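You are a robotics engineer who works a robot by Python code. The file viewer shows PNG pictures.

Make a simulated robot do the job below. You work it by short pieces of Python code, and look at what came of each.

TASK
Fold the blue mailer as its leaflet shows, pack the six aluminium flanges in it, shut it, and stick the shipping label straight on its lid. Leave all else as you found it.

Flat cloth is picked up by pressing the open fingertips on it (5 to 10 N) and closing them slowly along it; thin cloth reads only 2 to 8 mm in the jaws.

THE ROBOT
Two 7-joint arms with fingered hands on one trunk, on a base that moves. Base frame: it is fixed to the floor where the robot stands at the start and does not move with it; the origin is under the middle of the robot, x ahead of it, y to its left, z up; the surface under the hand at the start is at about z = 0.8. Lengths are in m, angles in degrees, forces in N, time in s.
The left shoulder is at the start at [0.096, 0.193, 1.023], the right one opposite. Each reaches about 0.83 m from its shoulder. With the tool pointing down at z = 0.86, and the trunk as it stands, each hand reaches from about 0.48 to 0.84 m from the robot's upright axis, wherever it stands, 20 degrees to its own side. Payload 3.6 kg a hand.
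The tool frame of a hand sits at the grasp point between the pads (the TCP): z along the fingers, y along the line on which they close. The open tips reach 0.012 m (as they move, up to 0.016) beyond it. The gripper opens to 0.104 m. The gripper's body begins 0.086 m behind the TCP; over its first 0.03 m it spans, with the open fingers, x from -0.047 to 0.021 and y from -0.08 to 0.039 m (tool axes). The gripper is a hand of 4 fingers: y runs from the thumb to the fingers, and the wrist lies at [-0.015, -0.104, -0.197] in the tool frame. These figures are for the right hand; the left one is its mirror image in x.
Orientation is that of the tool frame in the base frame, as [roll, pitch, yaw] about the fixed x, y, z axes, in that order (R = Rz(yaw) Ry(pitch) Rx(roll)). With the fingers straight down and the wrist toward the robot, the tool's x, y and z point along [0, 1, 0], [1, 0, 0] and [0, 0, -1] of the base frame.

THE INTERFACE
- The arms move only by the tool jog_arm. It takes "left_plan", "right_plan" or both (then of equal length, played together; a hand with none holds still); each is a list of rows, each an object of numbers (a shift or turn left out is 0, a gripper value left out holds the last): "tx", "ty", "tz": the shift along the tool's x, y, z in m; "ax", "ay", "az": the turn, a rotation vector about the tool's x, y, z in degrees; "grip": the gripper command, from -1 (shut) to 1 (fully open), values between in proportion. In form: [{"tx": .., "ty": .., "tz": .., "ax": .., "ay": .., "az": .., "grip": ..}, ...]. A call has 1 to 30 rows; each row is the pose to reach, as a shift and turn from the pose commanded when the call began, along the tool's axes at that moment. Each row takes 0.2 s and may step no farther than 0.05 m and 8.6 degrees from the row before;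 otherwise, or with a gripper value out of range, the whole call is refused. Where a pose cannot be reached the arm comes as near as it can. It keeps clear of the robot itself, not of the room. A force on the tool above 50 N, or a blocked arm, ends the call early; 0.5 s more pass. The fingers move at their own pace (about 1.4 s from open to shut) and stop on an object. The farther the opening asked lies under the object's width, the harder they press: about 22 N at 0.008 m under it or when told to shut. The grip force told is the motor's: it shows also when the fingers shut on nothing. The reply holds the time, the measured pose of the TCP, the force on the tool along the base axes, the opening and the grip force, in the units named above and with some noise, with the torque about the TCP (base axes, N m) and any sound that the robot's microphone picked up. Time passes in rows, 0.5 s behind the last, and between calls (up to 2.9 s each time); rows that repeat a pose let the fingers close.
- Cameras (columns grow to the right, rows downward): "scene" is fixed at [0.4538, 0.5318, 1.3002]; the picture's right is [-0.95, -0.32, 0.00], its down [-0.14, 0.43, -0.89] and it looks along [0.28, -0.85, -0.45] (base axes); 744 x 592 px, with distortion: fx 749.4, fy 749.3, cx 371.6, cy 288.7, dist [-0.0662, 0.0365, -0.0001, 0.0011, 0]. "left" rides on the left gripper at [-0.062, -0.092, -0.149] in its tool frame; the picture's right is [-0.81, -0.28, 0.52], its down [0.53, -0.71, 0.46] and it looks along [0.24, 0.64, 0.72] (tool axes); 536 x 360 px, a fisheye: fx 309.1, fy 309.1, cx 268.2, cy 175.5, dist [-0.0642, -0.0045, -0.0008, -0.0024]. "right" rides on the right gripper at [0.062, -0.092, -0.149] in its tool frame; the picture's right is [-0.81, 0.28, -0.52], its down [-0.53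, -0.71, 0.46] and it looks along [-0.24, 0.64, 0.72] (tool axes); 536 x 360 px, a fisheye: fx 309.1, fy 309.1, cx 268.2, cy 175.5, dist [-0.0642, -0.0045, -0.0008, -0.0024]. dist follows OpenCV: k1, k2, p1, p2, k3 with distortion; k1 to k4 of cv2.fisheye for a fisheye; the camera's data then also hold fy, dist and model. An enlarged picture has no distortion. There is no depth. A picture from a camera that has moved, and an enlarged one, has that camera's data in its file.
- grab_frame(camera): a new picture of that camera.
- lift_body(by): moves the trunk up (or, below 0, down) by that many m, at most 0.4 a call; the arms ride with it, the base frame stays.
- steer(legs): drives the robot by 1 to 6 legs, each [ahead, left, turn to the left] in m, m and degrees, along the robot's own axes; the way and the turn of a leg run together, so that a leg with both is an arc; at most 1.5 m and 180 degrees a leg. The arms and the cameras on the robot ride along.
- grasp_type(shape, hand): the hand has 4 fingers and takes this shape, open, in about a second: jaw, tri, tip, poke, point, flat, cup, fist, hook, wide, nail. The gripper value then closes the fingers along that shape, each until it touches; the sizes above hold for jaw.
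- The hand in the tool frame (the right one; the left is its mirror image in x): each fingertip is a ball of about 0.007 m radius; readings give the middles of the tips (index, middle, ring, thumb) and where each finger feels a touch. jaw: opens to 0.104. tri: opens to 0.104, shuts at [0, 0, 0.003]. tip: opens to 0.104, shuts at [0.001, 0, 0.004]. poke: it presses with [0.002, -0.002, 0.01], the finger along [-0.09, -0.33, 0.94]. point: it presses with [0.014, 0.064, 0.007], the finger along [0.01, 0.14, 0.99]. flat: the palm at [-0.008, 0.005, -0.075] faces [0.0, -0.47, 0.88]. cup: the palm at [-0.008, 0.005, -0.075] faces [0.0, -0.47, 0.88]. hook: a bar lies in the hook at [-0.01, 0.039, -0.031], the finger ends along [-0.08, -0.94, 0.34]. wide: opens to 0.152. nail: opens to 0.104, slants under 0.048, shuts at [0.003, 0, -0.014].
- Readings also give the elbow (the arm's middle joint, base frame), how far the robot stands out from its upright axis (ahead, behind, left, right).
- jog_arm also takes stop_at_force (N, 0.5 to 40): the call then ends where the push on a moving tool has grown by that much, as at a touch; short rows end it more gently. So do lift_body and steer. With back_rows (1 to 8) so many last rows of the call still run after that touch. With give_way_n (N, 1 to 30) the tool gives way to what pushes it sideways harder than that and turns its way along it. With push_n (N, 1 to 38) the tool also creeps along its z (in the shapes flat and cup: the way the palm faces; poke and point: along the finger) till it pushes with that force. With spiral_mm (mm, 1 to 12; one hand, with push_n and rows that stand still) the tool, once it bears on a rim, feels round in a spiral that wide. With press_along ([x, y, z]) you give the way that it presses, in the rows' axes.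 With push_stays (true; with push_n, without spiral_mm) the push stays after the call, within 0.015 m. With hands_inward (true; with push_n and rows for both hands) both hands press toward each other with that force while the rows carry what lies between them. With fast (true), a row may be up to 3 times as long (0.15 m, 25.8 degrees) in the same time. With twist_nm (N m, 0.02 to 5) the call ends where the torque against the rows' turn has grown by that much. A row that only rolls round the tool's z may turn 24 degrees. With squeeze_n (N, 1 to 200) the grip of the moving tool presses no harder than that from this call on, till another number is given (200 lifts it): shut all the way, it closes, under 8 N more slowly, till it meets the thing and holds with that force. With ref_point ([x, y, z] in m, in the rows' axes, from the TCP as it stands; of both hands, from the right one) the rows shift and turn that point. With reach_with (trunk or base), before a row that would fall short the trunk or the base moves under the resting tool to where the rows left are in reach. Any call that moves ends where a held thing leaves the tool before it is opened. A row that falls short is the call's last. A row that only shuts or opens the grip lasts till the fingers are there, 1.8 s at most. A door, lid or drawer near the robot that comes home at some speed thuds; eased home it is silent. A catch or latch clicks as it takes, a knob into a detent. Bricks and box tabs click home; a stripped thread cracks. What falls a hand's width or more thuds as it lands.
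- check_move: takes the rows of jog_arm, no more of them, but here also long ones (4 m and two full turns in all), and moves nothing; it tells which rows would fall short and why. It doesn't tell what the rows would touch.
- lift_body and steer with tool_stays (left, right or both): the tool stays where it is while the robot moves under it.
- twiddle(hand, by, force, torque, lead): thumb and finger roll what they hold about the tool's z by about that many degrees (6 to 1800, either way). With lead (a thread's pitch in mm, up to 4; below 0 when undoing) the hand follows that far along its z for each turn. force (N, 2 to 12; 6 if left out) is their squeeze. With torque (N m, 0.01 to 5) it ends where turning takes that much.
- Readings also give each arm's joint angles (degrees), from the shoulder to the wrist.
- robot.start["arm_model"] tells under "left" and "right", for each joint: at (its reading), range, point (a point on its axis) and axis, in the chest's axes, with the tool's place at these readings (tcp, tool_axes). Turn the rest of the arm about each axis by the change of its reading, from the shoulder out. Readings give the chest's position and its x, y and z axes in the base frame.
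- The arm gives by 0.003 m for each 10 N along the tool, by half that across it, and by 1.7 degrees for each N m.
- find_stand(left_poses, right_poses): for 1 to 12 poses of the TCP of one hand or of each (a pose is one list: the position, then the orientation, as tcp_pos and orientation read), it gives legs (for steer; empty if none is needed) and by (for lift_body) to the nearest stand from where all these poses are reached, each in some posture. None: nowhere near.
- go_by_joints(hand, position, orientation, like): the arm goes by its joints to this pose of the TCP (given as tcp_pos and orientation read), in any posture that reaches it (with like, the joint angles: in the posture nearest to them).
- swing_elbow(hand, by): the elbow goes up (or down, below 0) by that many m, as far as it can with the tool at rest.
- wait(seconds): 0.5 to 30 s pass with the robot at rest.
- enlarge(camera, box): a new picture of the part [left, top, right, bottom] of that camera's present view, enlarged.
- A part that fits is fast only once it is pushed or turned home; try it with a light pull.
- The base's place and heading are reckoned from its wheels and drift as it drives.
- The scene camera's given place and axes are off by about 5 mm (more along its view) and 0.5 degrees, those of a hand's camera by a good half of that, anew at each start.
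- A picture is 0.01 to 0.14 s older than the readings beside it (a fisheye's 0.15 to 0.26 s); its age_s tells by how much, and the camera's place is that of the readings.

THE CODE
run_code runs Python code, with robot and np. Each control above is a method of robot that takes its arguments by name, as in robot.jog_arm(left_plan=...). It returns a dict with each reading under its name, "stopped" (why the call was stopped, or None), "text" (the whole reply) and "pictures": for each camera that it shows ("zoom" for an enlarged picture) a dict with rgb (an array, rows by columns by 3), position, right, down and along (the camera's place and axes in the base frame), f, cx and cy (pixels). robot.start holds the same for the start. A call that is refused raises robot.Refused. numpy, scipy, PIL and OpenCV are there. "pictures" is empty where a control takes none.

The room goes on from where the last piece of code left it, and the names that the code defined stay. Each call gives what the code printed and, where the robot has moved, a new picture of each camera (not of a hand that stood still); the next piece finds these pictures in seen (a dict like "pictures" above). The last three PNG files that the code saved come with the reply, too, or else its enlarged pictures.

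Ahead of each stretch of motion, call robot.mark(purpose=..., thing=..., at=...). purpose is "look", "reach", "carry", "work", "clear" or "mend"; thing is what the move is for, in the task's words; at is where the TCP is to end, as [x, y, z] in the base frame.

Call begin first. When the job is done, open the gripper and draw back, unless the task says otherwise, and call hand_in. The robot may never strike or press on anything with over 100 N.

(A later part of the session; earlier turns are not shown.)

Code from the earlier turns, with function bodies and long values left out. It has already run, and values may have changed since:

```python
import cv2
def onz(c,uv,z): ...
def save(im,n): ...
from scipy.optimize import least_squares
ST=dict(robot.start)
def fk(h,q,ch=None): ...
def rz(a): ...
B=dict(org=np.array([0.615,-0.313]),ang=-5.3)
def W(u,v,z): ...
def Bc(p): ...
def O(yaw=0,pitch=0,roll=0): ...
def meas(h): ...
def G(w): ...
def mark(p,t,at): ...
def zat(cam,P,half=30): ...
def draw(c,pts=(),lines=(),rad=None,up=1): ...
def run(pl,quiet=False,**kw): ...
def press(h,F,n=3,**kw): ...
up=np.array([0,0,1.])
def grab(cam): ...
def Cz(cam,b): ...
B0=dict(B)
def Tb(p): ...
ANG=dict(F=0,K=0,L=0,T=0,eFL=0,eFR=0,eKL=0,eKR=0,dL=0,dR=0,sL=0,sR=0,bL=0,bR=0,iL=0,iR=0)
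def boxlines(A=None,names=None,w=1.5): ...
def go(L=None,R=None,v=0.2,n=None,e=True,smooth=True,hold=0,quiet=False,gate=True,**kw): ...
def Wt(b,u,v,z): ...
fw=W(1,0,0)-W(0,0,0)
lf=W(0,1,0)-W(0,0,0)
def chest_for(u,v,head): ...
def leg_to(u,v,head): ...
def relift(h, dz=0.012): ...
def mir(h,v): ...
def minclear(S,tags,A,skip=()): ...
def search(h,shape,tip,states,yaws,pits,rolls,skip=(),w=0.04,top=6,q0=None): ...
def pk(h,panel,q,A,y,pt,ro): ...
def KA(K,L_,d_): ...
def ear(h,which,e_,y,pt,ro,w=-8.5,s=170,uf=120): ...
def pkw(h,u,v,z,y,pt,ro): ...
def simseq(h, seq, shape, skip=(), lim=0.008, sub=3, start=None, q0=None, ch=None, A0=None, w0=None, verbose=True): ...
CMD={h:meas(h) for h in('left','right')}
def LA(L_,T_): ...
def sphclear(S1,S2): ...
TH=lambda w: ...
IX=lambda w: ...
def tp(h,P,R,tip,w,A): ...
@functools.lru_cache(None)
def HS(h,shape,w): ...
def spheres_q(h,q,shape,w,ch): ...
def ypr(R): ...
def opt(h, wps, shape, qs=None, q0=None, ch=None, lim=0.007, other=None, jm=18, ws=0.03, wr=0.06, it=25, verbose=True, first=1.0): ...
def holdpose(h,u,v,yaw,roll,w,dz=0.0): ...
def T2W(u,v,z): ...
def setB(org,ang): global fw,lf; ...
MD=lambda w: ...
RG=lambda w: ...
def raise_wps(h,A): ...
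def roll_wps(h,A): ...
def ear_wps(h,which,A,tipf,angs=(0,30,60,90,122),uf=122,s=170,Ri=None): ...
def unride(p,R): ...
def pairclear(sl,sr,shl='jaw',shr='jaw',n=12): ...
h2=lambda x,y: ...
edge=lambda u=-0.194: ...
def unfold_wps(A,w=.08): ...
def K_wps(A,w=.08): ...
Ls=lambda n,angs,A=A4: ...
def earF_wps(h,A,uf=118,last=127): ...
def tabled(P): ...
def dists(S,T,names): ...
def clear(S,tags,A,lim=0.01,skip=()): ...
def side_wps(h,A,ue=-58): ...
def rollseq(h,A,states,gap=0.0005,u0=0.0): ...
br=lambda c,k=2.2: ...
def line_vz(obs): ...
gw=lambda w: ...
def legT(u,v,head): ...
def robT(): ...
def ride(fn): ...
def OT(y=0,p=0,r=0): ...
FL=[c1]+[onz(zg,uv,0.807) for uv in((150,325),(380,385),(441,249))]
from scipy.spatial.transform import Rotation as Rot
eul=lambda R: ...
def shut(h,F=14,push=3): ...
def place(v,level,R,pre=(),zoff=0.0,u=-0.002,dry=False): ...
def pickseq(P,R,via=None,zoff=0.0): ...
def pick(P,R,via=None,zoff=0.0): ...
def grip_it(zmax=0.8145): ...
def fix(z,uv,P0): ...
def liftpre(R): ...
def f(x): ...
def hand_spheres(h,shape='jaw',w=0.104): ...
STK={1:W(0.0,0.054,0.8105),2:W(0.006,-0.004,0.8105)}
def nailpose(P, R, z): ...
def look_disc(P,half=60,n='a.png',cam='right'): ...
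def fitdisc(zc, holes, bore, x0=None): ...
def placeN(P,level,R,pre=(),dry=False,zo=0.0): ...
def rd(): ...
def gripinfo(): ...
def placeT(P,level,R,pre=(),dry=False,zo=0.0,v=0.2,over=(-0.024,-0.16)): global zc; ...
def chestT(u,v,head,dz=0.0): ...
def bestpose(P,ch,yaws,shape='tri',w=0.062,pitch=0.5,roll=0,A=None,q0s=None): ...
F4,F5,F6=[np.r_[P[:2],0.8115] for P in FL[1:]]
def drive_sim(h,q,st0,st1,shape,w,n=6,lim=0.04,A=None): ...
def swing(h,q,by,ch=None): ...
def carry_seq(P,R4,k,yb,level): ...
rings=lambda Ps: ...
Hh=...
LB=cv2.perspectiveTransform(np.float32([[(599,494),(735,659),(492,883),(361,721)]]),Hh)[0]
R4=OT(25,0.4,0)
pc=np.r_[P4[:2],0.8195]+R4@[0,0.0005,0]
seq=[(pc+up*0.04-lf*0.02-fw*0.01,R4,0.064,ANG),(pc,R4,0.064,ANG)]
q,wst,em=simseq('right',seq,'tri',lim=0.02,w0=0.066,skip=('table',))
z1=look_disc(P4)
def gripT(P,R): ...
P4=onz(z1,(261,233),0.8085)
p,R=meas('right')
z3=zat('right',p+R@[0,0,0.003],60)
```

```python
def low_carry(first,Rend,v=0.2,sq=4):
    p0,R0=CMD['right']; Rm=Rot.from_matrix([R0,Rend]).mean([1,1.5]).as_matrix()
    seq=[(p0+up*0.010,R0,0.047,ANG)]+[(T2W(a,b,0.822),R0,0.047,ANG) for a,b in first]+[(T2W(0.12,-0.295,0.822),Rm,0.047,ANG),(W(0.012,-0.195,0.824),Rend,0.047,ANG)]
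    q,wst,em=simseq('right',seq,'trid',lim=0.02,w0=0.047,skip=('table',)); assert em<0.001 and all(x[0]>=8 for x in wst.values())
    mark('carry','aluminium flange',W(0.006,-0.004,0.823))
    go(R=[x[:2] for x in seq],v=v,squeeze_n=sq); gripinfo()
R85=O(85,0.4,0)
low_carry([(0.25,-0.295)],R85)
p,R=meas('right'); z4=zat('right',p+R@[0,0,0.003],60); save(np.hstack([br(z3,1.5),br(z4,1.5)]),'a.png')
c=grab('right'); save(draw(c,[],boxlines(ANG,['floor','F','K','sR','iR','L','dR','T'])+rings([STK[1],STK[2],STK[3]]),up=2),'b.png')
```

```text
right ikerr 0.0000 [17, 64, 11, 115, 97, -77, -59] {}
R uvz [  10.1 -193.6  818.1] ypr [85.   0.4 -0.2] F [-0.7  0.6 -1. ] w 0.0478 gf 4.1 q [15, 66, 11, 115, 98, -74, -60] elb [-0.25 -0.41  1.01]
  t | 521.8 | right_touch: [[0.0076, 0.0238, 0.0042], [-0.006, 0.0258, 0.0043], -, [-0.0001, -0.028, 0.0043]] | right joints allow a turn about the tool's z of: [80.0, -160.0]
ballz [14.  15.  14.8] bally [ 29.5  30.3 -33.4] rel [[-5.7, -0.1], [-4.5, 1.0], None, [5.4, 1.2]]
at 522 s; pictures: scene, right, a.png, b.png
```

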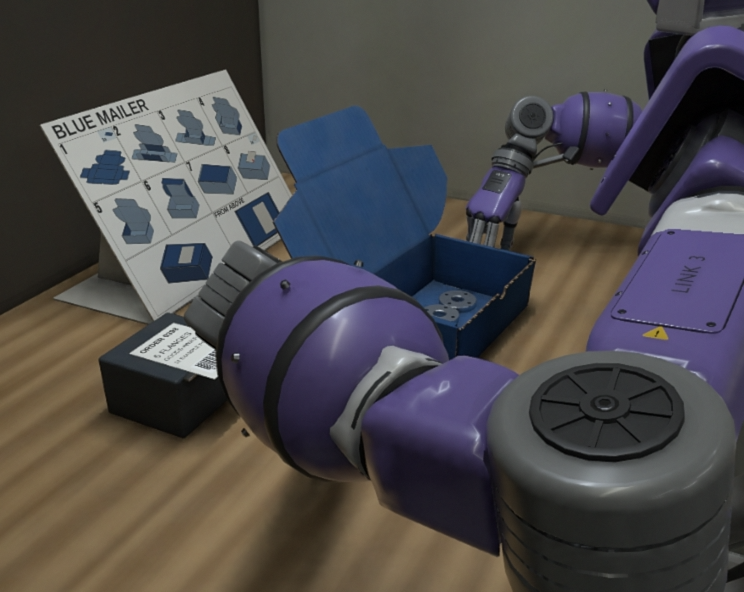

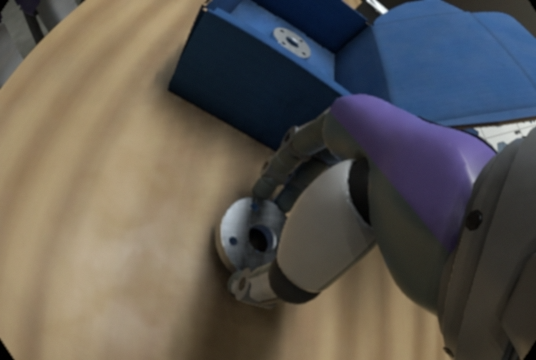

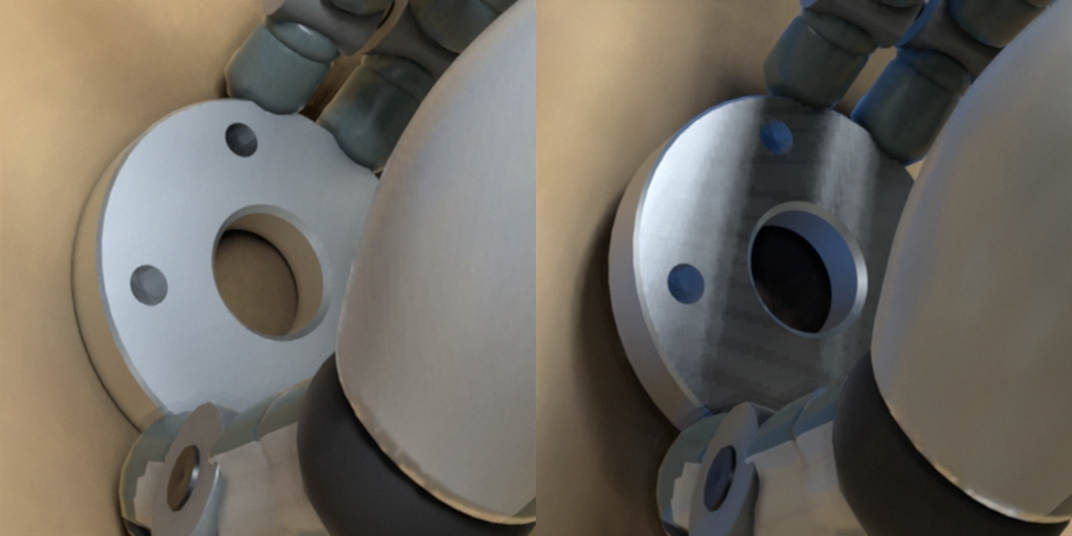

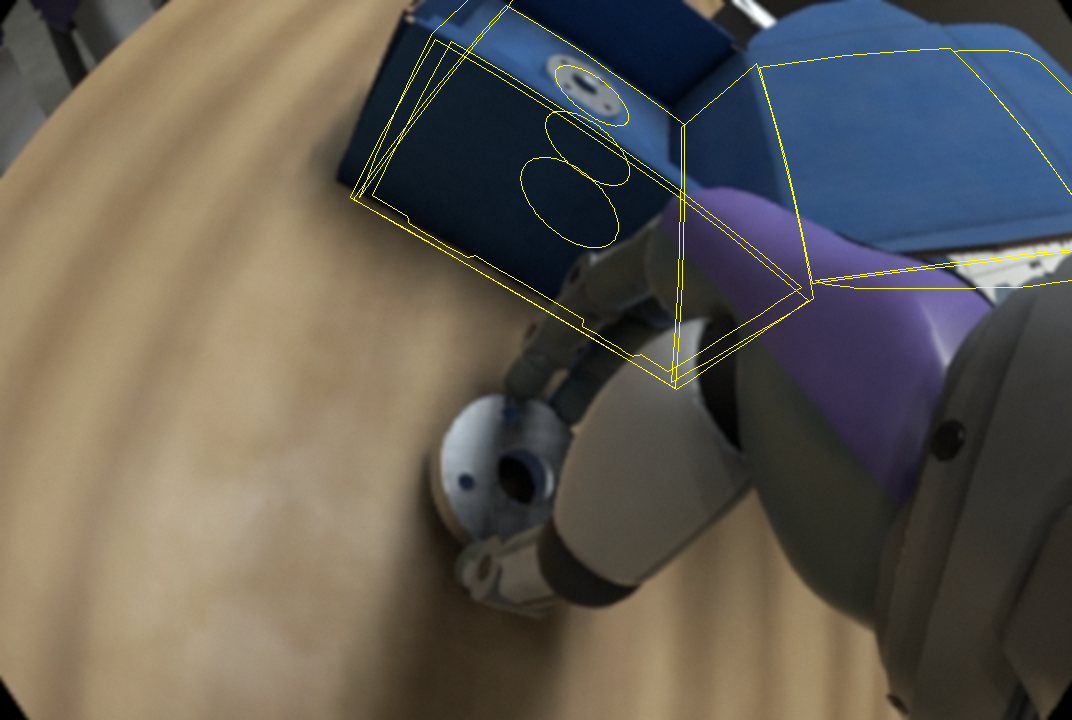

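```python
CMD['right']=meas('right')
print(Bc(onz(c,(338/2,180/2),0.8005)),Bc(onz(c,(404/2,13/2),0.877)),Bc(onz(c,(585/2,87/2),0.8115)),Bc(STK[1]))
zz=Cz('right',[150,0,330,120]); save(draw(zz,[STK[1]],boxlines(ANG,['floor','F','sR','iR'])),'a.png')
cl=grab('left'); zl=zat('left',W(0,0,0.85),70); save(draw(zl,list(STK.values()),boxlines(ANG,['floor','F','sR','sL','K'])),'b.png')
zs=zat('scene',W(0,0,0.85),90); save(draw(zs,list(STK.values()),boxlines(ANG,['floor','F','sR','sL','K'])),'c.png')
```

```text
[-0.0853 -0.1119  0.8005] [-0.0905 -0.1146  0.877 ] [-0.0068  0.0502  0.8115] [-0.      0.054   0.8105]
at 522 s; pictures: a.png, b.png, c.png
```

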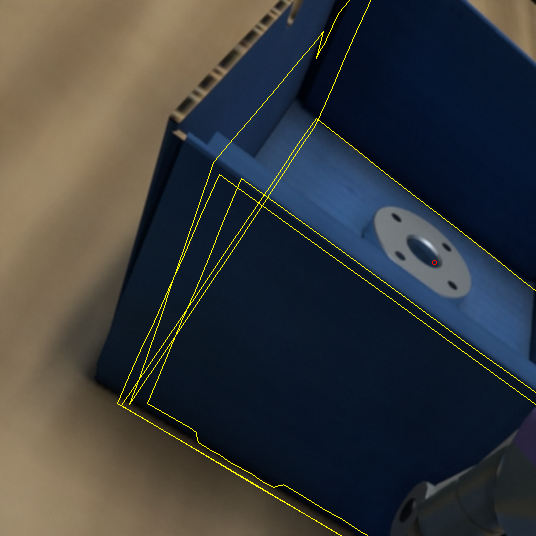

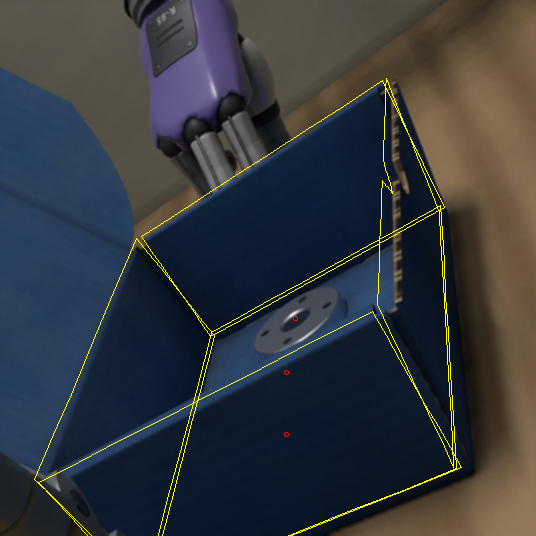

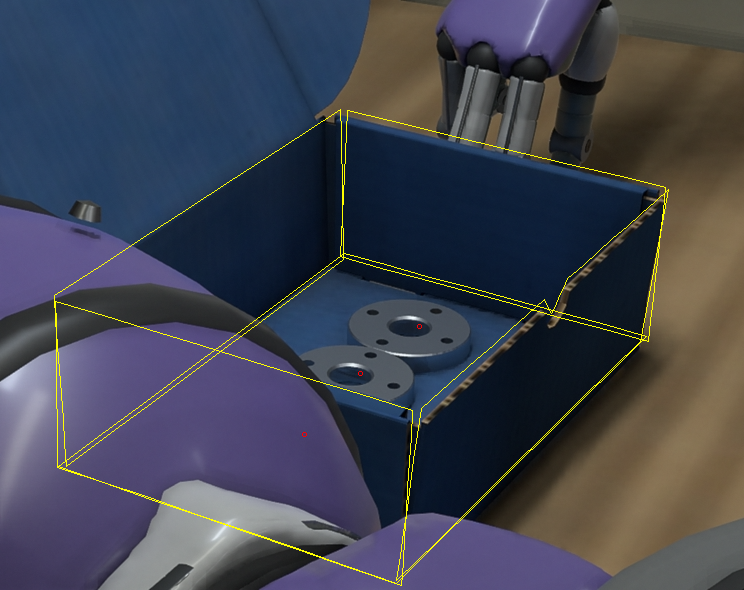

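```python
sh=-fw*0.006+lf*0.001
setB(np.r_[B['org'],0]+sh,B['ang'])
for k in STK: STK[k]=STK[k]+sh
p0,R0=CMD['right']
placeT(STK[2],1,R85,pre=[(p0+up*0.045,R0)],v=0.18,over=(0.010,-0.175))
save(br(zc,1.5),'b.png'); z1=look_disc(STK[2]+up*0.008,80)
```

```text
right ikerr 0.0000 [53, 49, -30, 127, 73, -76, -24] {}
R uvz [  6.8  -2.6 828.7] ypr [84.9  0.2  0.4] F [ 0.1  0.8 -0.2] w 0.0479 gf 3.7 q [56, 51, -34, 127, 74, -74, -23] elb [-0.14 -0.34  0.95]
  t | 524.5 | right_touch: [[0.0077, 0.0246, 0.0053], [-0.0063, 0.0254, 0.0041], -, [0.0003, -0.0276, 0.0039]] | right joints allow a turn about the tool's z of: [60.0, -190.0]
ballz [24.6 25.4 25.5] bally [ 29.5  30.3 -33.4] rel [[-4.9, 1.0], [-4.9, 0.8], None, [5.8, 0.8]]
R uvz [  8.1  -4.4 825.3] ypr [84.9  0.2  0.3] F [ 0.2 -0.3  1.1] w 0.0478 gf 4.3 q [55, 51, -34, 127, 74, -74, -23] elb [-0.14 -0.34  0.95]
  t | 525.7 | right_touch: [[0.0083, 0.0242, 0.0036], [-0.0065, 0.0246, 0.004], -, [0.0008, -0.0282, 0.0041]] | right joints allow a turn about the tool's z of: [90.0, -190.0] | stopped in row 3 (right hand): the force on the tool changed by as much as was asked; the commanded pose now lies on the row's line, as far along as the tool got
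R uvz [  8.1  -4.5 825.2] ypr [84.9  0.3  0.3] F [-0.6 -0.4  0.1] w 0.062 gf 0.1 q [55, 51, -34, 127, 74, -74, -23] elb [-0.14 -0.34  0.95]
  t | 526.9 | left_mean force: [0.0, 0.0, -0.15] | right_mean force: [-0.1, -0.13, 0.23] | right joints allow a turn about the tool's z of: [90.0, -190.0]
at 527 s; pictures: scene, right, b.png, a.png
```

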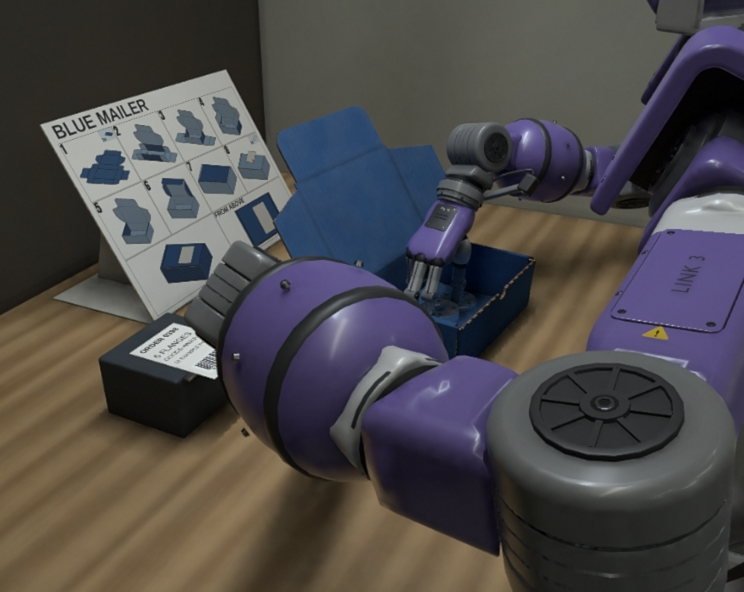

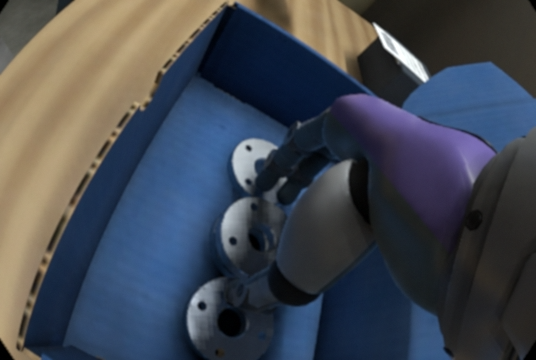

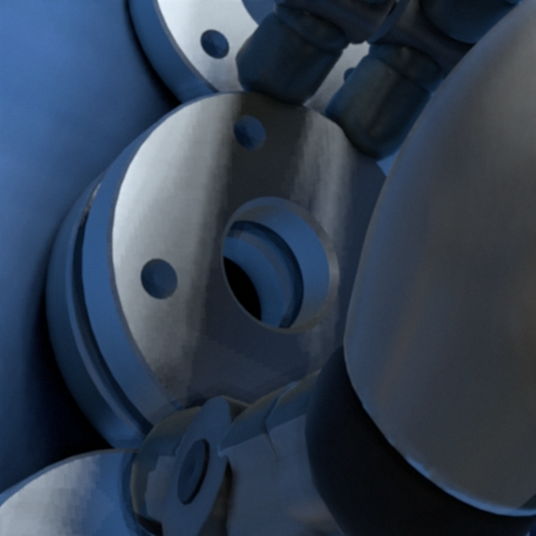

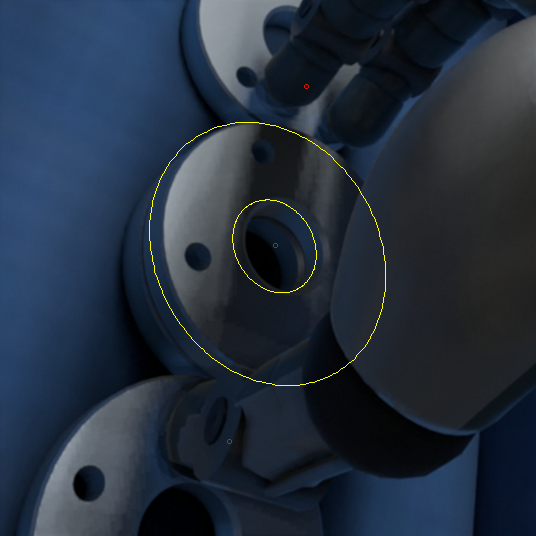

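```python
P5=np.r_[FL[2][:2],0.8085]+(P4-np.r_[FL[1][:2],0.8085]); R5=OT(-5,0.4,0); p0,R0=CMD['right']; pc=np.r_[P5[:2],0.8195]
seq=[(p0+up*0.04,R0,.064,ANG),(W(0.008,-0.025,0.902),R0,.064,ANG),(W(0.012,-0.19,0.902),O(75,0.4,0),.064,ANG),(T2W(0.19,-0.335,0.875),OT(30,0.5,0),.064,ANG),(pc+up*0.03-fw*0.015,R5,0.064,ANG),(pc,R5,0.064,ANG)]
q,wst,em=simseq('right',seq,'tri',lim=0.02,w0=0.062,skip=('table','floor')); assert em<0.001 and all(x[0]>=8 for x in wst.values())
mark('reach','aluminium flange',np.r_[P5[:2],0.811])
go(R=[(x[0],x[1],G(x[2])) for x in seq],v=0.24,squeeze_n=200)
z1=look_disc(P5); print(ST['right_fingertips'])
```

```text
right ikerr 0.0000 [92, 32, -26, 36, 43, -56, -8] {'thumb/bR': (16, 2.4), 'thumb/iR': (17, 2.4), 'thumb/sR': (16, 2.4), 'elbow/wall': (18, 2.6), 'middle/eKR': (17, 2.8), 'index/sR': (16, 2.8), 'middle/sR': (14, 2.8), 'index/bR': (15, 2.8), 'middle/bR': (14, 2.8), 'index/iR': (15, 2.8), 'middle/iR': (15, 2.8)}
R uvz [ 377.4 -244.   817.8] ypr [4.8 0.8 0.3] F [-0.2  0.1  0.2] w 0.0637 gf 0.3 q [92, 33, -31, 37, 46, -55, -6] elb [-0.02 -0.25  1.02]
  t | 531.6 | right joints allow a turn about the tool's z of: [60.0, -10.0]
[[0.0096, 0.0383, 0.0038], [-0.0089, 0.039, 0.004], [-0.0249, -0.0072, -0.0558], [-0.0006, -0.0396, 0.0031]]
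at 532 s; pictures: scene, right, a.png
```

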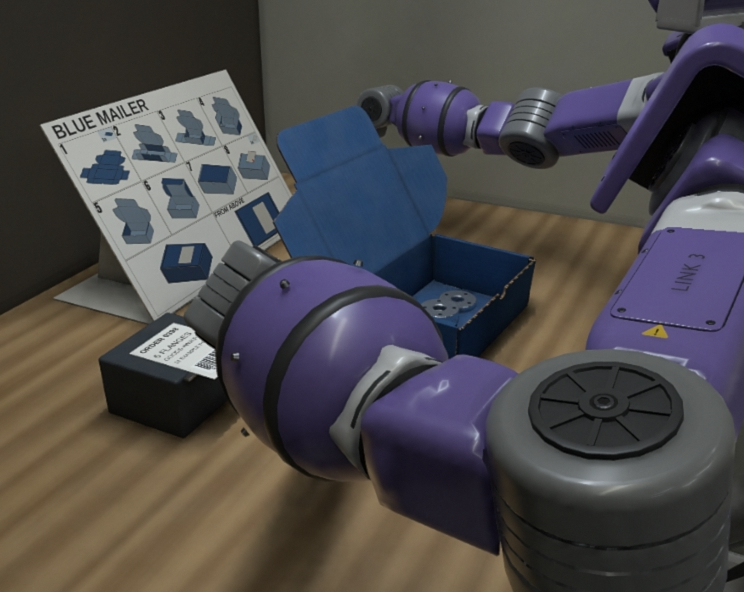

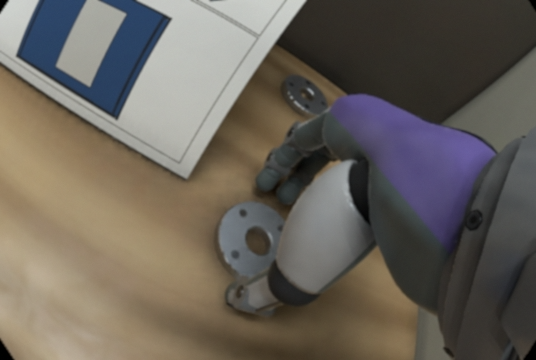

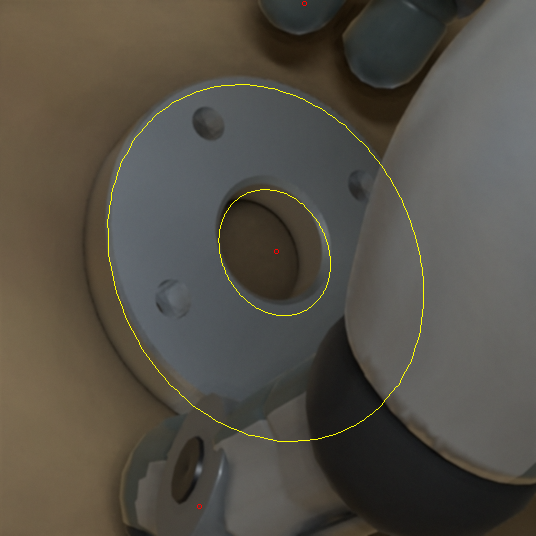

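```python
c6=grab('right'); z6=zat('right',np.r_[FL[3][:2],0.8085],40)
def gripT(P,R):
    p0,R0=meas('right'); print('disc in tool',((P-p0)@R0*1000).round(1))
    pc=P-R@[0.001,-0.0015,0]; pc[2]=0.8135
    go(R=[(pc,R,G(0.058))],n=2,e=False,quiet=True)
    r=press('right',10,n=4); gripinfo()
    assert meas('right')[0][2]<0.8135
    run({'right_plan':[{'grip':G(0.03)}]*5},squeeze_n=11,push_n=9); gripinfo()
P5=onz(z1,(275,241),0.8085); gripT(P5,OT(-5,0.1,0))
p,R=meas('right'); z3=zat('right',p+R@[0,0,0.003],60); save(br(z3,1.5),'a.png'); save(br(z6,2),'b.png')
```

```text
disc in tool [-1.2  1.3  9.3]
R uvz [ 380.3 -245.1  811.9] ypr [ 4.8  0.2 -0.1] F [-1.7  1.1 11.5] w 0.0592 gf 0.0 q [94, 31, -31, 31, 46, -53, -9] elb [-0.01 -0.24  1.03]
  t | 533.7 | left_mean force: [0.04, 0.22, -0.02] | right_mean force: [-0.02, 0.32, 8.15] | right_touch: [-, [-0.0116, 0.0351, 0.0118], -, [0.0046, -0.0427, 0.0121]] | right joints allow a turn about the tool's z of: [50.0, 0.0]
ballz [7.8 8.8 8.4] bally [ 36.1  35.9 -37.8] rel [None, [-0.8, 8.6], None, [-4.9, 8.7]]
R uvz [ 380.3 -245.   811.7] ypr [ 4.7  0.2 -0.1] F [-0.9 -1.2  8.9] w 0.044 gf 10.9 q [94, 31, -31, 31, 46, -53, -9] elb [-0.01 -0.24  1.03]
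  t | 535.2 | left_mean force: [-0.05, 0.04, -0.05] | right_mean force: [-0.63, -0.27, 9.03] | right_touch: [[0.0095, 0.0223, 0.0055], [-0.0078, 0.0231, 0.0042], -, [0.0005, -0.0336, 0.007]] | right joints allow a turn about the tool's z of: [50.0, 0.0]
ballz [7.7 7.8 8.4] bally [ 25.3  28.1 -34.3] rel [[-3.0, 1.4], [-5.0, 0.2], None, [0.7, 3.8]]
at 535 s; pictures: scene, right, a.png, b.png
```

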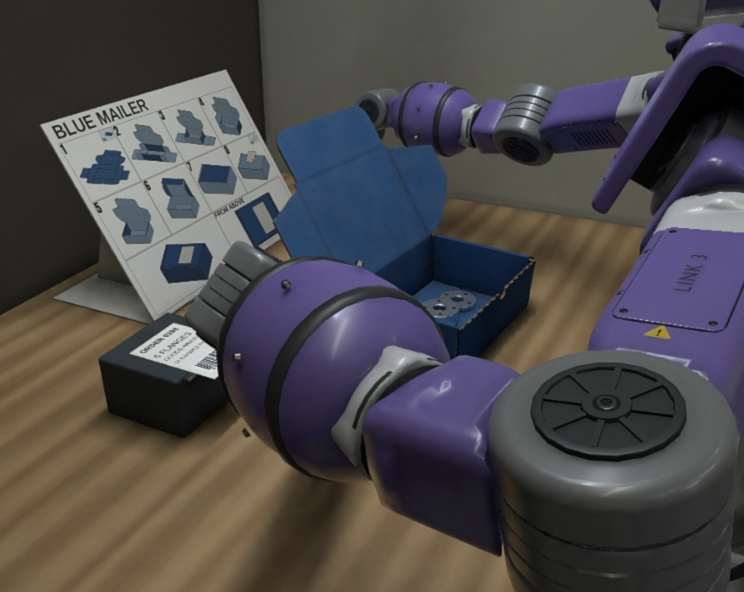

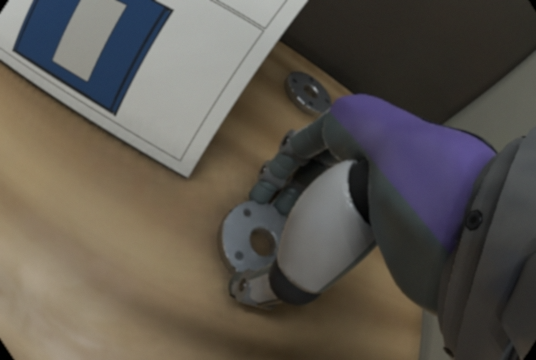

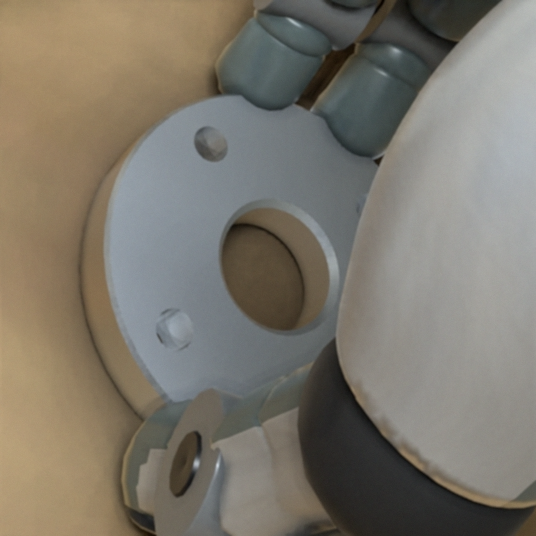

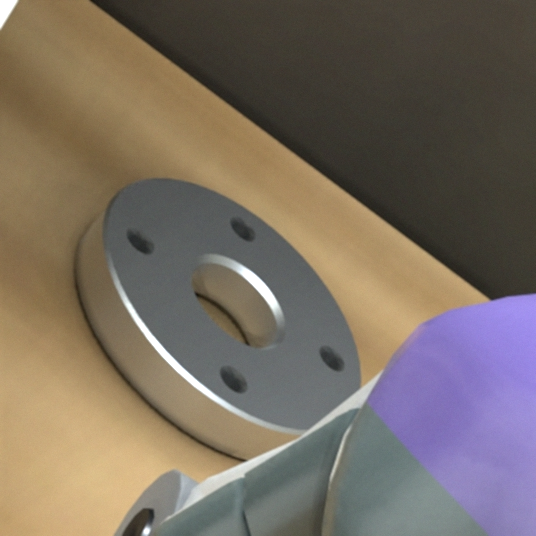

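```python
P6=onz(z6,(238,302),0.809); print('F6',Tb(P6),'far edge',Tb(onz(z6,(90,0),0.801)),Tb(onz(z6,(490,298),0.801)))
print('leaflet corner',Tb(onz(c6,(189,179),0.801)))
p,R=CMD['right']; CMD['right']=(p-up*0.004,R)
low_carry([(0.30,-0.345)],R85,v=0.22)
CMD['right']=meas('right')
p,R=meas('right'); z4=zat('right',p+R@[0,0,0.003],60); save(np.hstack([br(z3,1.5),br(z4,1.5)]),'a.png')
```

```text
F6 [ 0.5264 -0.3596  0.809 ] far edge [ 0.5968 -0.3209  0.801 ] [ 0.5957 -0.4207  0.801 ]
leaflet corner [ 0.3789 -0.2929  0.801 ]
right ikerr 0.0000 [9, 74, 11, 116, 104, -65, -61] {'elbow/wall': (15, 3.8)}
R uvz [  10.9 -195.3  822.5] ypr [85.1  0.5  0. ] F [ 0.2  0.6 -1.5] w 0.0447 gf 4.0 q [5, 77, 12, 117, 106, -62, -62] elb [-0.24 -0.43  1.06]
  t | 538.8 | right_touch: [[0.0073, 0.0212, 0.0037], [-0.0088, 0.0228, 0.0044], -, [0.0, -0.0293, 0.0028]] | right joints allow a turn about the tool's z of: [80.0, -160.0]
ballz [18.6 19.2 20.1] bally [ 26.1  28.1 -34.8] rel [[-4.9, -0.4], [-5.3, 0.9], None, [5.5, 0.7]]
at 539 s; pictures: scene, right, a.png
```

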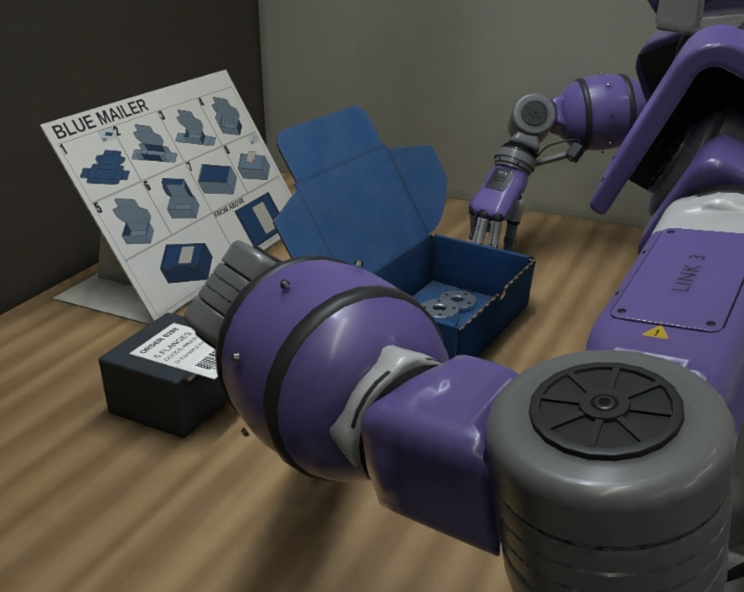

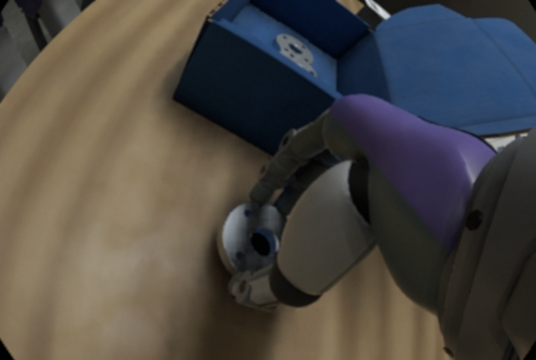

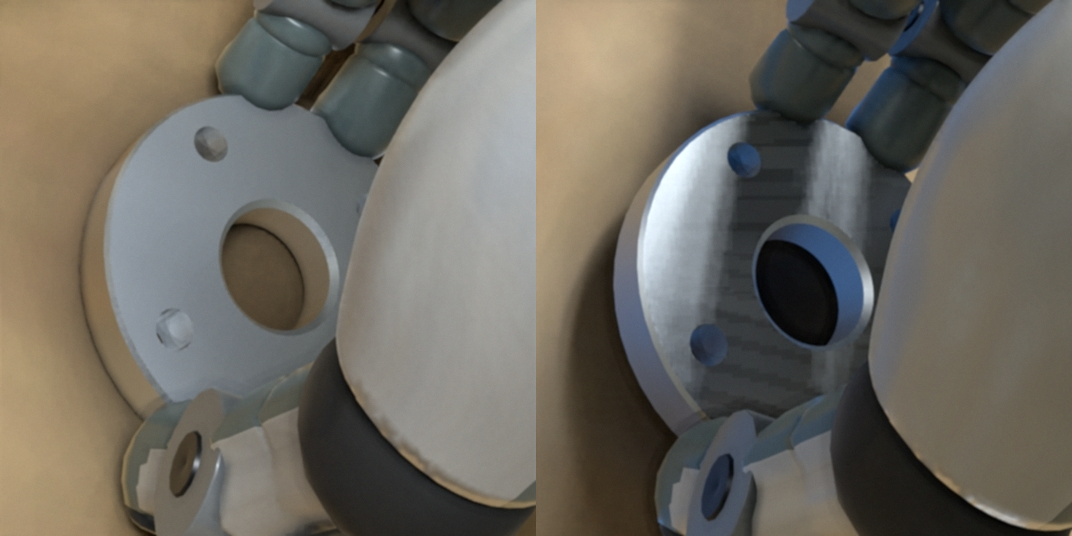

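```python
p0,R0=CMD['right']
placeT(W(0.007,-0.002,0),2,R85,pre=[(p0+up*0.045,R0)],v=0.2,over=(0.010,-0.175),zo=0.003)
z1=look_disc(STK[2]+up*0.018,80)
```

```text
right ikerr 0.0000 [-25, 136, 25, 128, 105, -8, -22] {'elbow/wall': (9, 2.1)}
R uvz [  7.4  -0.6 838.1] ypr [84.9  0.2  0.2] F [-0.2 -0.7 -0.3] w 0.0454 gf 3.8 q [-24, 137, 24, 128, 110, -7, -26] elb [-0.05 -0.3   1.24]
  t | 541.5 | right_touch: [[0.0058, 0.0201, 0.0035], [-0.0079, 0.0227, 0.0035], -, [-0.0008, -0.0286, 0.0044]] | right joints allow a turn about the tool's z of: [0.0, -100.0]
ballz [34.4 34.7 35.3] bally [ 24.1  28.  -34.7] rel [[-4.0, -0.3], [-5.3, 0.0], None, [6.1, 1.7]]
R uvz [  6.5   0.4 833. ] ypr [84.9  0.3  0.3] F [0.6 0.3 0.8] w 0.0456 gf 4.3 q [-25, 138, 23, 128, 109, -6, -25] elb [-0.04 -0.3   1.24]
  t | 542.7 | right_touch: [[0.0067, 0.0211, 0.0047], [-0.0082, 0.0228, 0.0037], -, [-0.0016, -0.0289, 0.0028]] | right joints allow a turn about the tool's z of: [0.0, -100.0] | stopped in row 3 (right hand): the force on the tool changed by as much as was asked; the commanded pose now lies on the row's line, as far along as the tool got
R uvz [  6.5   0.4 833. ] ypr [84.9  0.3  0.3] F [-0.3 -0.8  0.2] w 0.061 gf 0.0 q [-25, 138, 23, 128, 109, -6, -25] elb [-0.04 -0.29  1.24]
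  t | 544.1 | left_mean force: [0.1, -0.07, -0.14] | right_mean force: [0.14, -0.06, 0.12] | right joints allow a turn about the tool's z of: [0.0, -100.0]
at 544 s; pictures: scene, right, a.png
```

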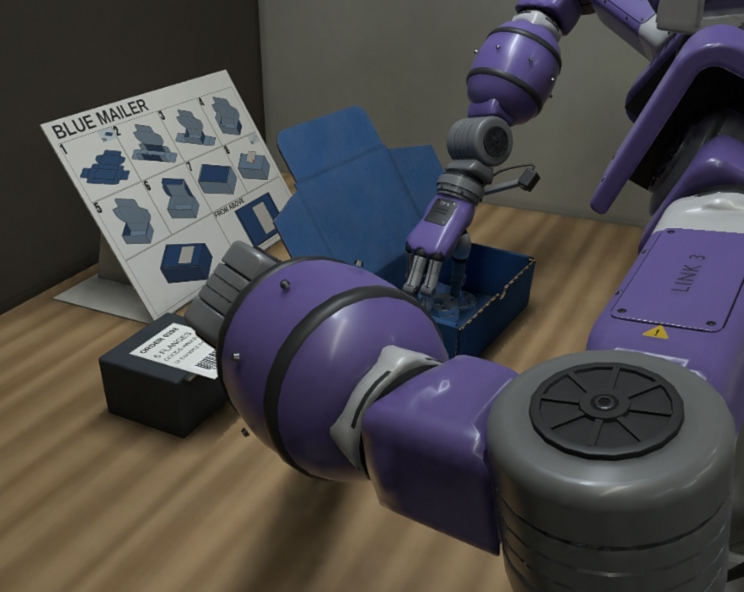

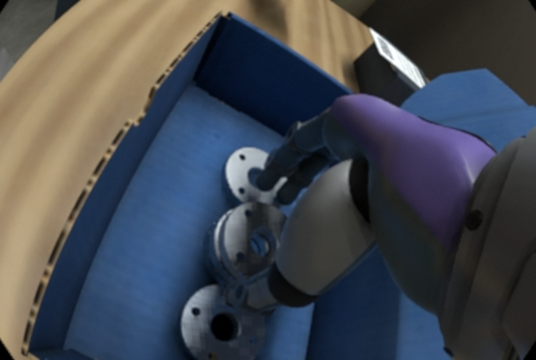

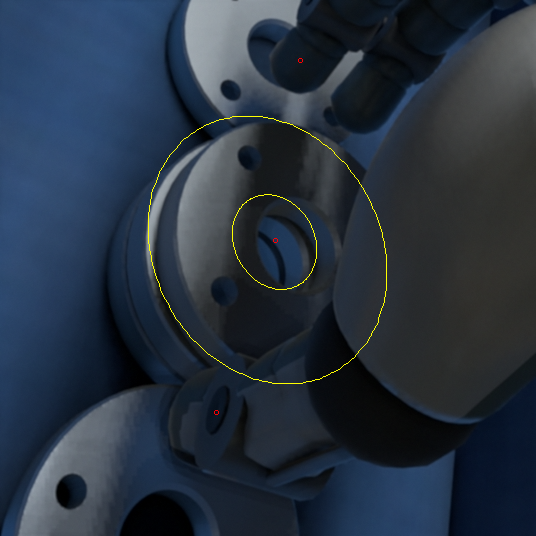

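```python
def pose6(p,R): return [float(x) for x in np.r_[p,Rot.from_matrix(R).as_euler('xyz',degrees=True)]]
def after_legs(legs):
    x,y,hd=ST['robot x, y, heading']; p=np.array([x,y,0.])
    for a,l,t in legs:
        tr=np.radians(t); k=1 if abs(tr)<1e-6 else np.sin(tr/2)/(tr/2); p=p+rz(hd+t/2)@np.array([a,l,0])*k; hd+=t
    return Tb(p)[:2].round(3),round(hd-B0['ang'],1)
for yw in(0,10,20):
    r=robot.find_stand(right_poses=[pose6(np.r_[P6[:2],0.811],OT(yw,0.3,0)),pose6(np.r_[P6[:2],0.84],OT(yw,0.3,0))])
    print(yw,{k:v for k,v in r.items() if k not in('pictures',)}); 
    if r.get('legs'): print('   ->',after_legs(r['legs']))
print(robT())
```

```text
0 {'stopped': None, 'text': 'legs: [[0.15, -0.225, 0.0]]\nby: 0.0', 'legs': [[0.15, -0.225, 0.0]], 'by': 0.0}
   -> (array([-0.209, -0.154]), np.float64(-0.1))
10 {'stopped': None, 'text': 'legs: [[0.15, -0.225, 0.0]]\nby: 0.0', 'legs': [[0.15, -0.225, 0.0]], 'by': 0.0}
   -> (array([-0.209, -0.154]), np.float64(-0.1))
20 {'stopped': None, 'text': 'legs: None\nby: None', 'legs': None, 'by': None}
(array([-0.358,  0.072]), np.float64(-0.1))
at 544 s; pictures: scene
```

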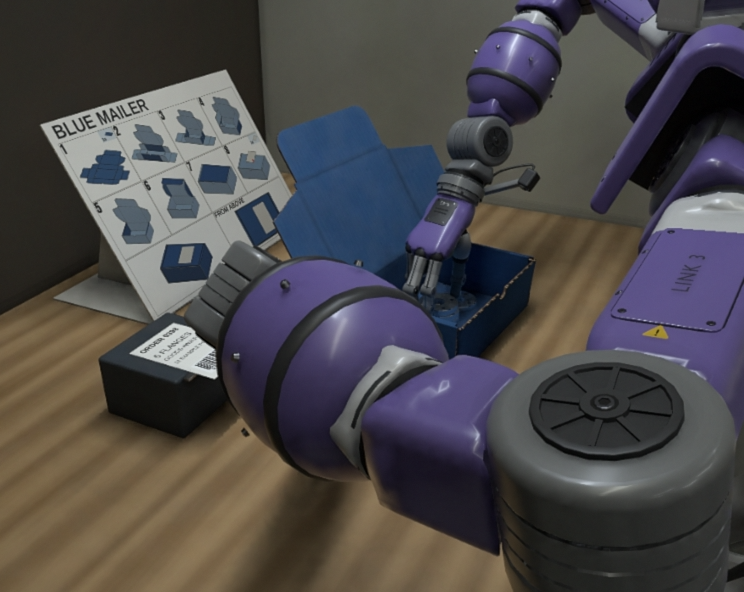

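```python
for u,v in[(0.45,0.7),(0.50,0.3),(0.53,0.3),(0.56,0.3),(0.59,0.3),(0.62,0.3),(0.66,0.3),(0.54,-0.36),(0.56,-0.36)]:
    r=robot.find_stand(right_poses=[pose6(T2W(u,v,0.89 if v>0 else 0.82),OT(0,0.3,0))])
    print((u,v),r['text'].replace('\n',' '),after_legs(r['legs']) if r.get('legs') else '')
c=grab('right'); z=Cz('right',[0,0,130,130]); save(br(z,2),'a.png'); z=Cz('left',[406,0,536,180]); save(br(z,2),'b.png')
```

```text
(0.45, 0.7) legs: None by: None 
(0.5, 0.3) legs: [[0.075, 0.15, 0.0], [0.0, 0.0, 30.0]] by: -0.1 (array([-0.283,  0.222]), np.float64(29.9))
(0.53, 0.3) legs: [[0.075, 0.15, 0.0], [0.0, 0.0, 30.0]] by: -0.1 (array([-0.283,  0.222]), np.float64(29.9))
(0.56, 0.3) legs: None by: None 
(0.59, 0.3) legs: None by: None 
(0.62, 0.3) legs: None by: None 
(0.66, 0.3) legs: None by: None 
(0.54, -0.36) legs: None by: None 
(0.56, -0.36) legs: None by: None
at 544 s; pictures: scene, a.png, b.png
```

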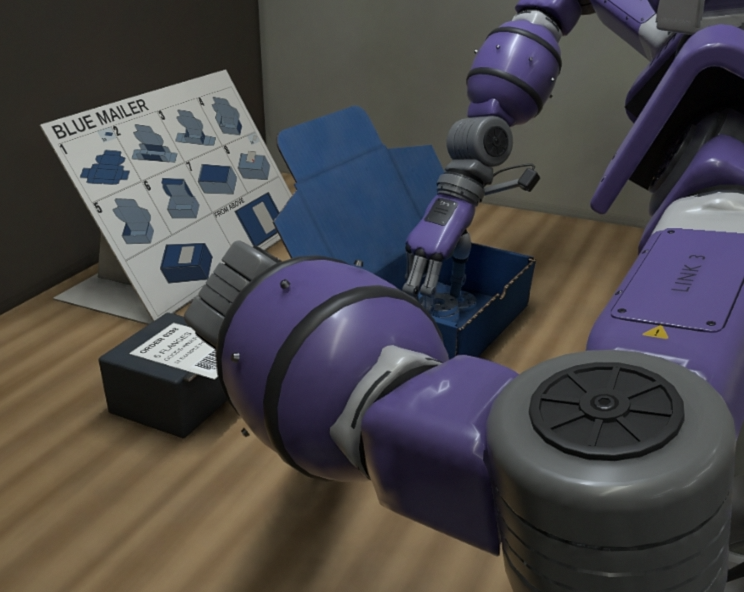

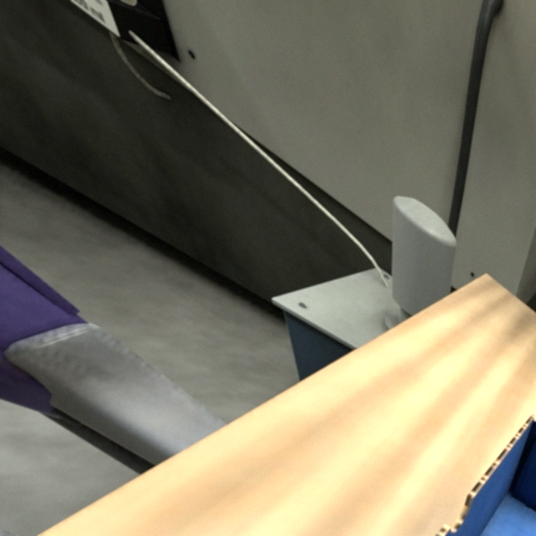

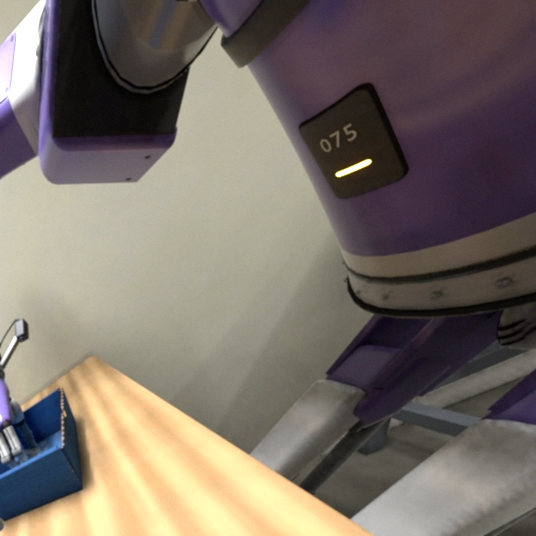

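```python
S3=(-0.275,-0.155,20); st0=(*robT()[0],robT()[1]); p0,R0=CMD['right']
sR=[(p0+up*0.035,R0,.064,ANG),(W(0.008,-0.025,0.902),R0,.064,ANG),(W(0.02,-0.19,0.902),O(70,0.4,0),.064,ANG),(T2W(0.14,-0.32,0.885),OT(25,0.5,0),.064,ANG),(T2W(0.25,-0.365,0.86),OT(-8,0.5,0),.064,ANG)]
qR,wst,em=simseq('right',sR,'tri',lim=0.03,w0=0.062,skip=('table','floor'))
print('elbow',Tb(fk('right',qR)[2][3]))
for by in(0,-0.08,-0.14):
    q=swing('right',qR,by) if by else qR; print(by,q.round(0),Tb(fk('right',q)[2][3]))
    pe,Re=drive_sim('right',q,st0,S3,'tri',0.064)
    ch=chestT(*S3); R6=OT(10,0.3,0); pc=np.r_[P6[:2],0.8115]
    simseq('right',[(pc+up*0.025,R6,.064,ANG),(pc,R6,.064,ANG)],'tri',lim=0.04,w0=0.064,skip=('table',),start=(pe,Re),q0=q,ch=ch)
drive_sim('left',np.array(ST['left_joint angles']),st0,S3,'jaw',0.09,lim=0.06)
```

```text
right ikerr 0.0000 [-23, 141, 0, 81, 144, -6, 2] {'thumb/sR': (16, 2.4), 'thumb/bR': (16, 2.4), 'thumb/iR': (18, 2.2), 'thumb/eKR': (29, 2.4), 'elbow/wall': (13, 2.6), 'middle/eKR': (17, 2.8), 'index/sR': (16, 2.8), 'middle/sR': (15, 2.8), 'index/bR': (15, 2.8), 'middle/bR': (15, 2.8), 'index/iR': (15, 2.8), 'middle/iR': (16, 2.8), 'index/eKR': (22, 2.8), 'curl/dR': (19, 2.9), 'middle/dR': (16, 3.2), 'index/dR': (18, 3.4)}
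elbow [-0.0681 -0.3204  1.2496]
0 [-23. 141.   0.  81. 144.  -6.   2.] [-0.0681 -0.3204  1.2496]
right drive {'fore/wall': (29, 1.0), 'elbow/wall': (3, 1.0)} end [ 0.446 -0.359  0.857]
right ikerr 0.0000 [-52, 141, 26, 43, 152, -22, -11] {'fore/wall': (29, 0.2), 'elbow/wall': (5, 0.2), 'cam/leaflet': (30, 2.0)}
-0.08 [-38. 117.  44.  81.  82. -32.  36.] [-0.1224 -0.3905  1.1696]
right drive {'fore/wall': (-31, 1.0), 'elbow/wall': (-73, 1.0), 'upper/wall': (-4, 1.0)} end [ 0.446 -0.359  0.857]
right ikerr 0.0000 [-61, 134, 60, 43, 109, -31, 6] {'fore/wall': (-14, 0.2), 'elbow/wall': (-49, 0.2), 'upper/wall': (13, 0.2), 'cam/leaflet': (30, 2.0)}
-0.14 [-68. 112.  88.  81.  70. -45.  30.] [-0.1394 -0.4016  1.1096]
right drive {'fore/wall': (-43, 1.0), 'elbow/wall': (-83, 1.0), 'upper/wall': (-15, 1.0)} end [ 0.446 -0.359  0.857]
right ikerr 0.0000 [-63, 133, 65, 43, 105, -32, 6] {'fore/wall': (-26, 0.2), 'elbow/wall': (-58, 0.2), 'upper/wall': (3, 0.2), 'cam/leaflet': (30, 2.0)}
left drive {'index/sL': (55, 1.0), 'index/bL': (55, 1.0)} end [0.018 0.179 0.898]
at 544 s; pictures: none, as the robot has not moved
```

```python
def swivel_path(h,q,sgn,n=14,step=10,ch=None):
    p,R,pts,_=fk(h,q,ch); out=[]
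    for i in range(n):
        _,_,pts,_=fk(h,q,ch); ax=pts[5]-pts[1]; ax/=np.linalg.norm(ax)
        for k in range(4):
            _,_,pts,_=fk(h,q,ch); e=pts[1]+Rot.from_rotvec(ax*np.radians(sgn*step/4)).apply(pts[3]-pts[1])
            def f(x):
                pp,RR,pt,_=fk(h,x,ch); return np.r_[(pp-p)*100,Rot.from_matrix(RR@R.T).as_rotvec()*20,(pt[3]-e)*10,(x-q)*1e-4]
            q=least_squares(f,q,x_scale=30).x
        out.append((q.round(0).astype(int).tolist(),Tb(fk(h,q,ch)[2][3]).round(2).tolist()))
    return out
q=np.array(ST['right_joint angles'],float)
for i in(1,2):
    qq,_,_=simseq('right',sR[:i+1],'tri',lim=0.0,w0=0.062,skip=('table','floor'))
    for o in swivel_path('right',qq,1,n=9): print('   ',o)
```

```text
right ikerr 0.0000 [-14, 124, 29, 131, 118, -24, -33] {}
    ([-24, 117, 42, 131, 108, -33, -25], [-0.14, -0.39, 1.2])
    ([-42, 111, 63, 131, 101, -42, -21], [-0.15, -0.4, 1.16])
    ([-66, 109, 91, 131, 96, -51, -19], [-0.15, -0.41, 1.12])
    ([-91, 112, 119, 131, 92, -61, -19], [-0.16, -0.4, 1.07])
    ([-107, 117, 139, 131, 89, -70, -18], [-0.16, -0.39, 1.03])
    ([-117, 124, 152, 131, 85, -80, -19], [-0.16, -0.37, 0.99])
    ([-123, 132, 161, 131, 82, -89, -20], [-0.16, -0.35, 0.95])
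    ([-126, 141, 168, 131, 78, -98, -22], [-0.16, -0.32, 0.92])
    ([-128, 149, 174, 131, 74, -107, -24], [-0.15, -0.28, 0.89])
right ikerr 0.0000 [42, 109, -31, 125, 129, -37, -56] {}
    ([62, 102, -45, 125, 119, -44, -48], [-0.29, -0.43, 1.18])
    ([109, 98, -86, 125, 111, -53, -43], [-0.29, -0.44, 1.14])
    ([160, 101, -131, 125, 105, -61, -39], [-0.3, -0.43, 1.09])
    ([183, 108, -148, 125, 101, -70, -37], [-0.3, -0.42, 1.05])
    ([194, 115, -154, 125, 96, -79, -36], [-0.29, -0.41, 1.01])
    ([202, 123, -155, 125, 92, -88, -35], [-0.28, -0.39, 0.97])
    ([208, 131, -155, 125, 88, -98, -35], [-0.26, -0.37, 0.94])
    ([213, 138, -153, 125, 84, -107, -36], [-0.25, -0.34, 0.91])
    ([218, 146, -151, 125, 79, -116, -37], [-0.22, -0.31, 0.89])
at 544 s; pictures: none, as the robot has not moved
```

```python
for mid in([(W(0.010,-0.175,0.902),R85),(W(0.011,-0.2,0.83),R85)],[(W(0.010,-0.18,0.902),R85),(W(0.02,-0.215,0.85),R85)],[(W(0.010,-0.18,0.902),R85),(W(0.0,-0.23,0.85),R85)],[(W(0.010,-0.18,0.902),R85),(W(0.03,-0.22,0.83),O(80,0,0))]):
    s=[(p0+up*0.035,R0,.064,ANG),(W(0.006,-0.012,0.904),R0,.064,ANG)]+[(a,b,.064,ANG) for a,b in mid]
    q,_,_=simseq('right',s,'tri',lim=0.012,w0=0.062,skip=('table','floor'),sub=6)
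    s2=[(T2W(0.12,-0.295,0.83),OT(45,0.5,0),.064,ANG),(T2W(0.25,-0.365,0.84),OT(-8,0.5,0),.064,ANG)]
    q,_,_=simseq('right',s2,'tri',lim=0.012,w0=0.062,skip=('table','floor'),start=s[-1][:2],q0=q,sub=6)
```

```text
right ikerr 0.0000 [-1, 79, 18, 116, 109, -61, -63] {'elbow/wall': (9, 2.9)}
right ikerr 0.0000 [-27, 141, 0, 80, 158, -3, -11] {'elbow/wall': (10, 0.1)}
right ikerr 0.0000 [0, 79, 23, 114, 111, -67, -64] {'elbow/wall': (9, 2.9)}
right ikerr 0.0000 [-27, 141, 0, 80, 158, -3, -10] {'elbow/wall': (10, 0.1)}
right ikerr 0.0000 [-5, 71, 31, 116, 107, -74, -64] {'elbow/wall': (9, 2.9)}
right ikerr 0.0000 [-27, 141, 0, 80, 157, -3, -10] {'elbow/wall': (10, 0.4)}
right ikerr 0.0000 [0, 79, 18, 112, 109, -61, -62] {'elbow/wall': (9, 2.9)}
right ikerr 0.0000 [-27, 141, 0, 80, 158, -3, -11] {'elbow/wall': (10, 0.1)}
at 544 s; pictures: none, as the robot has not moved
```

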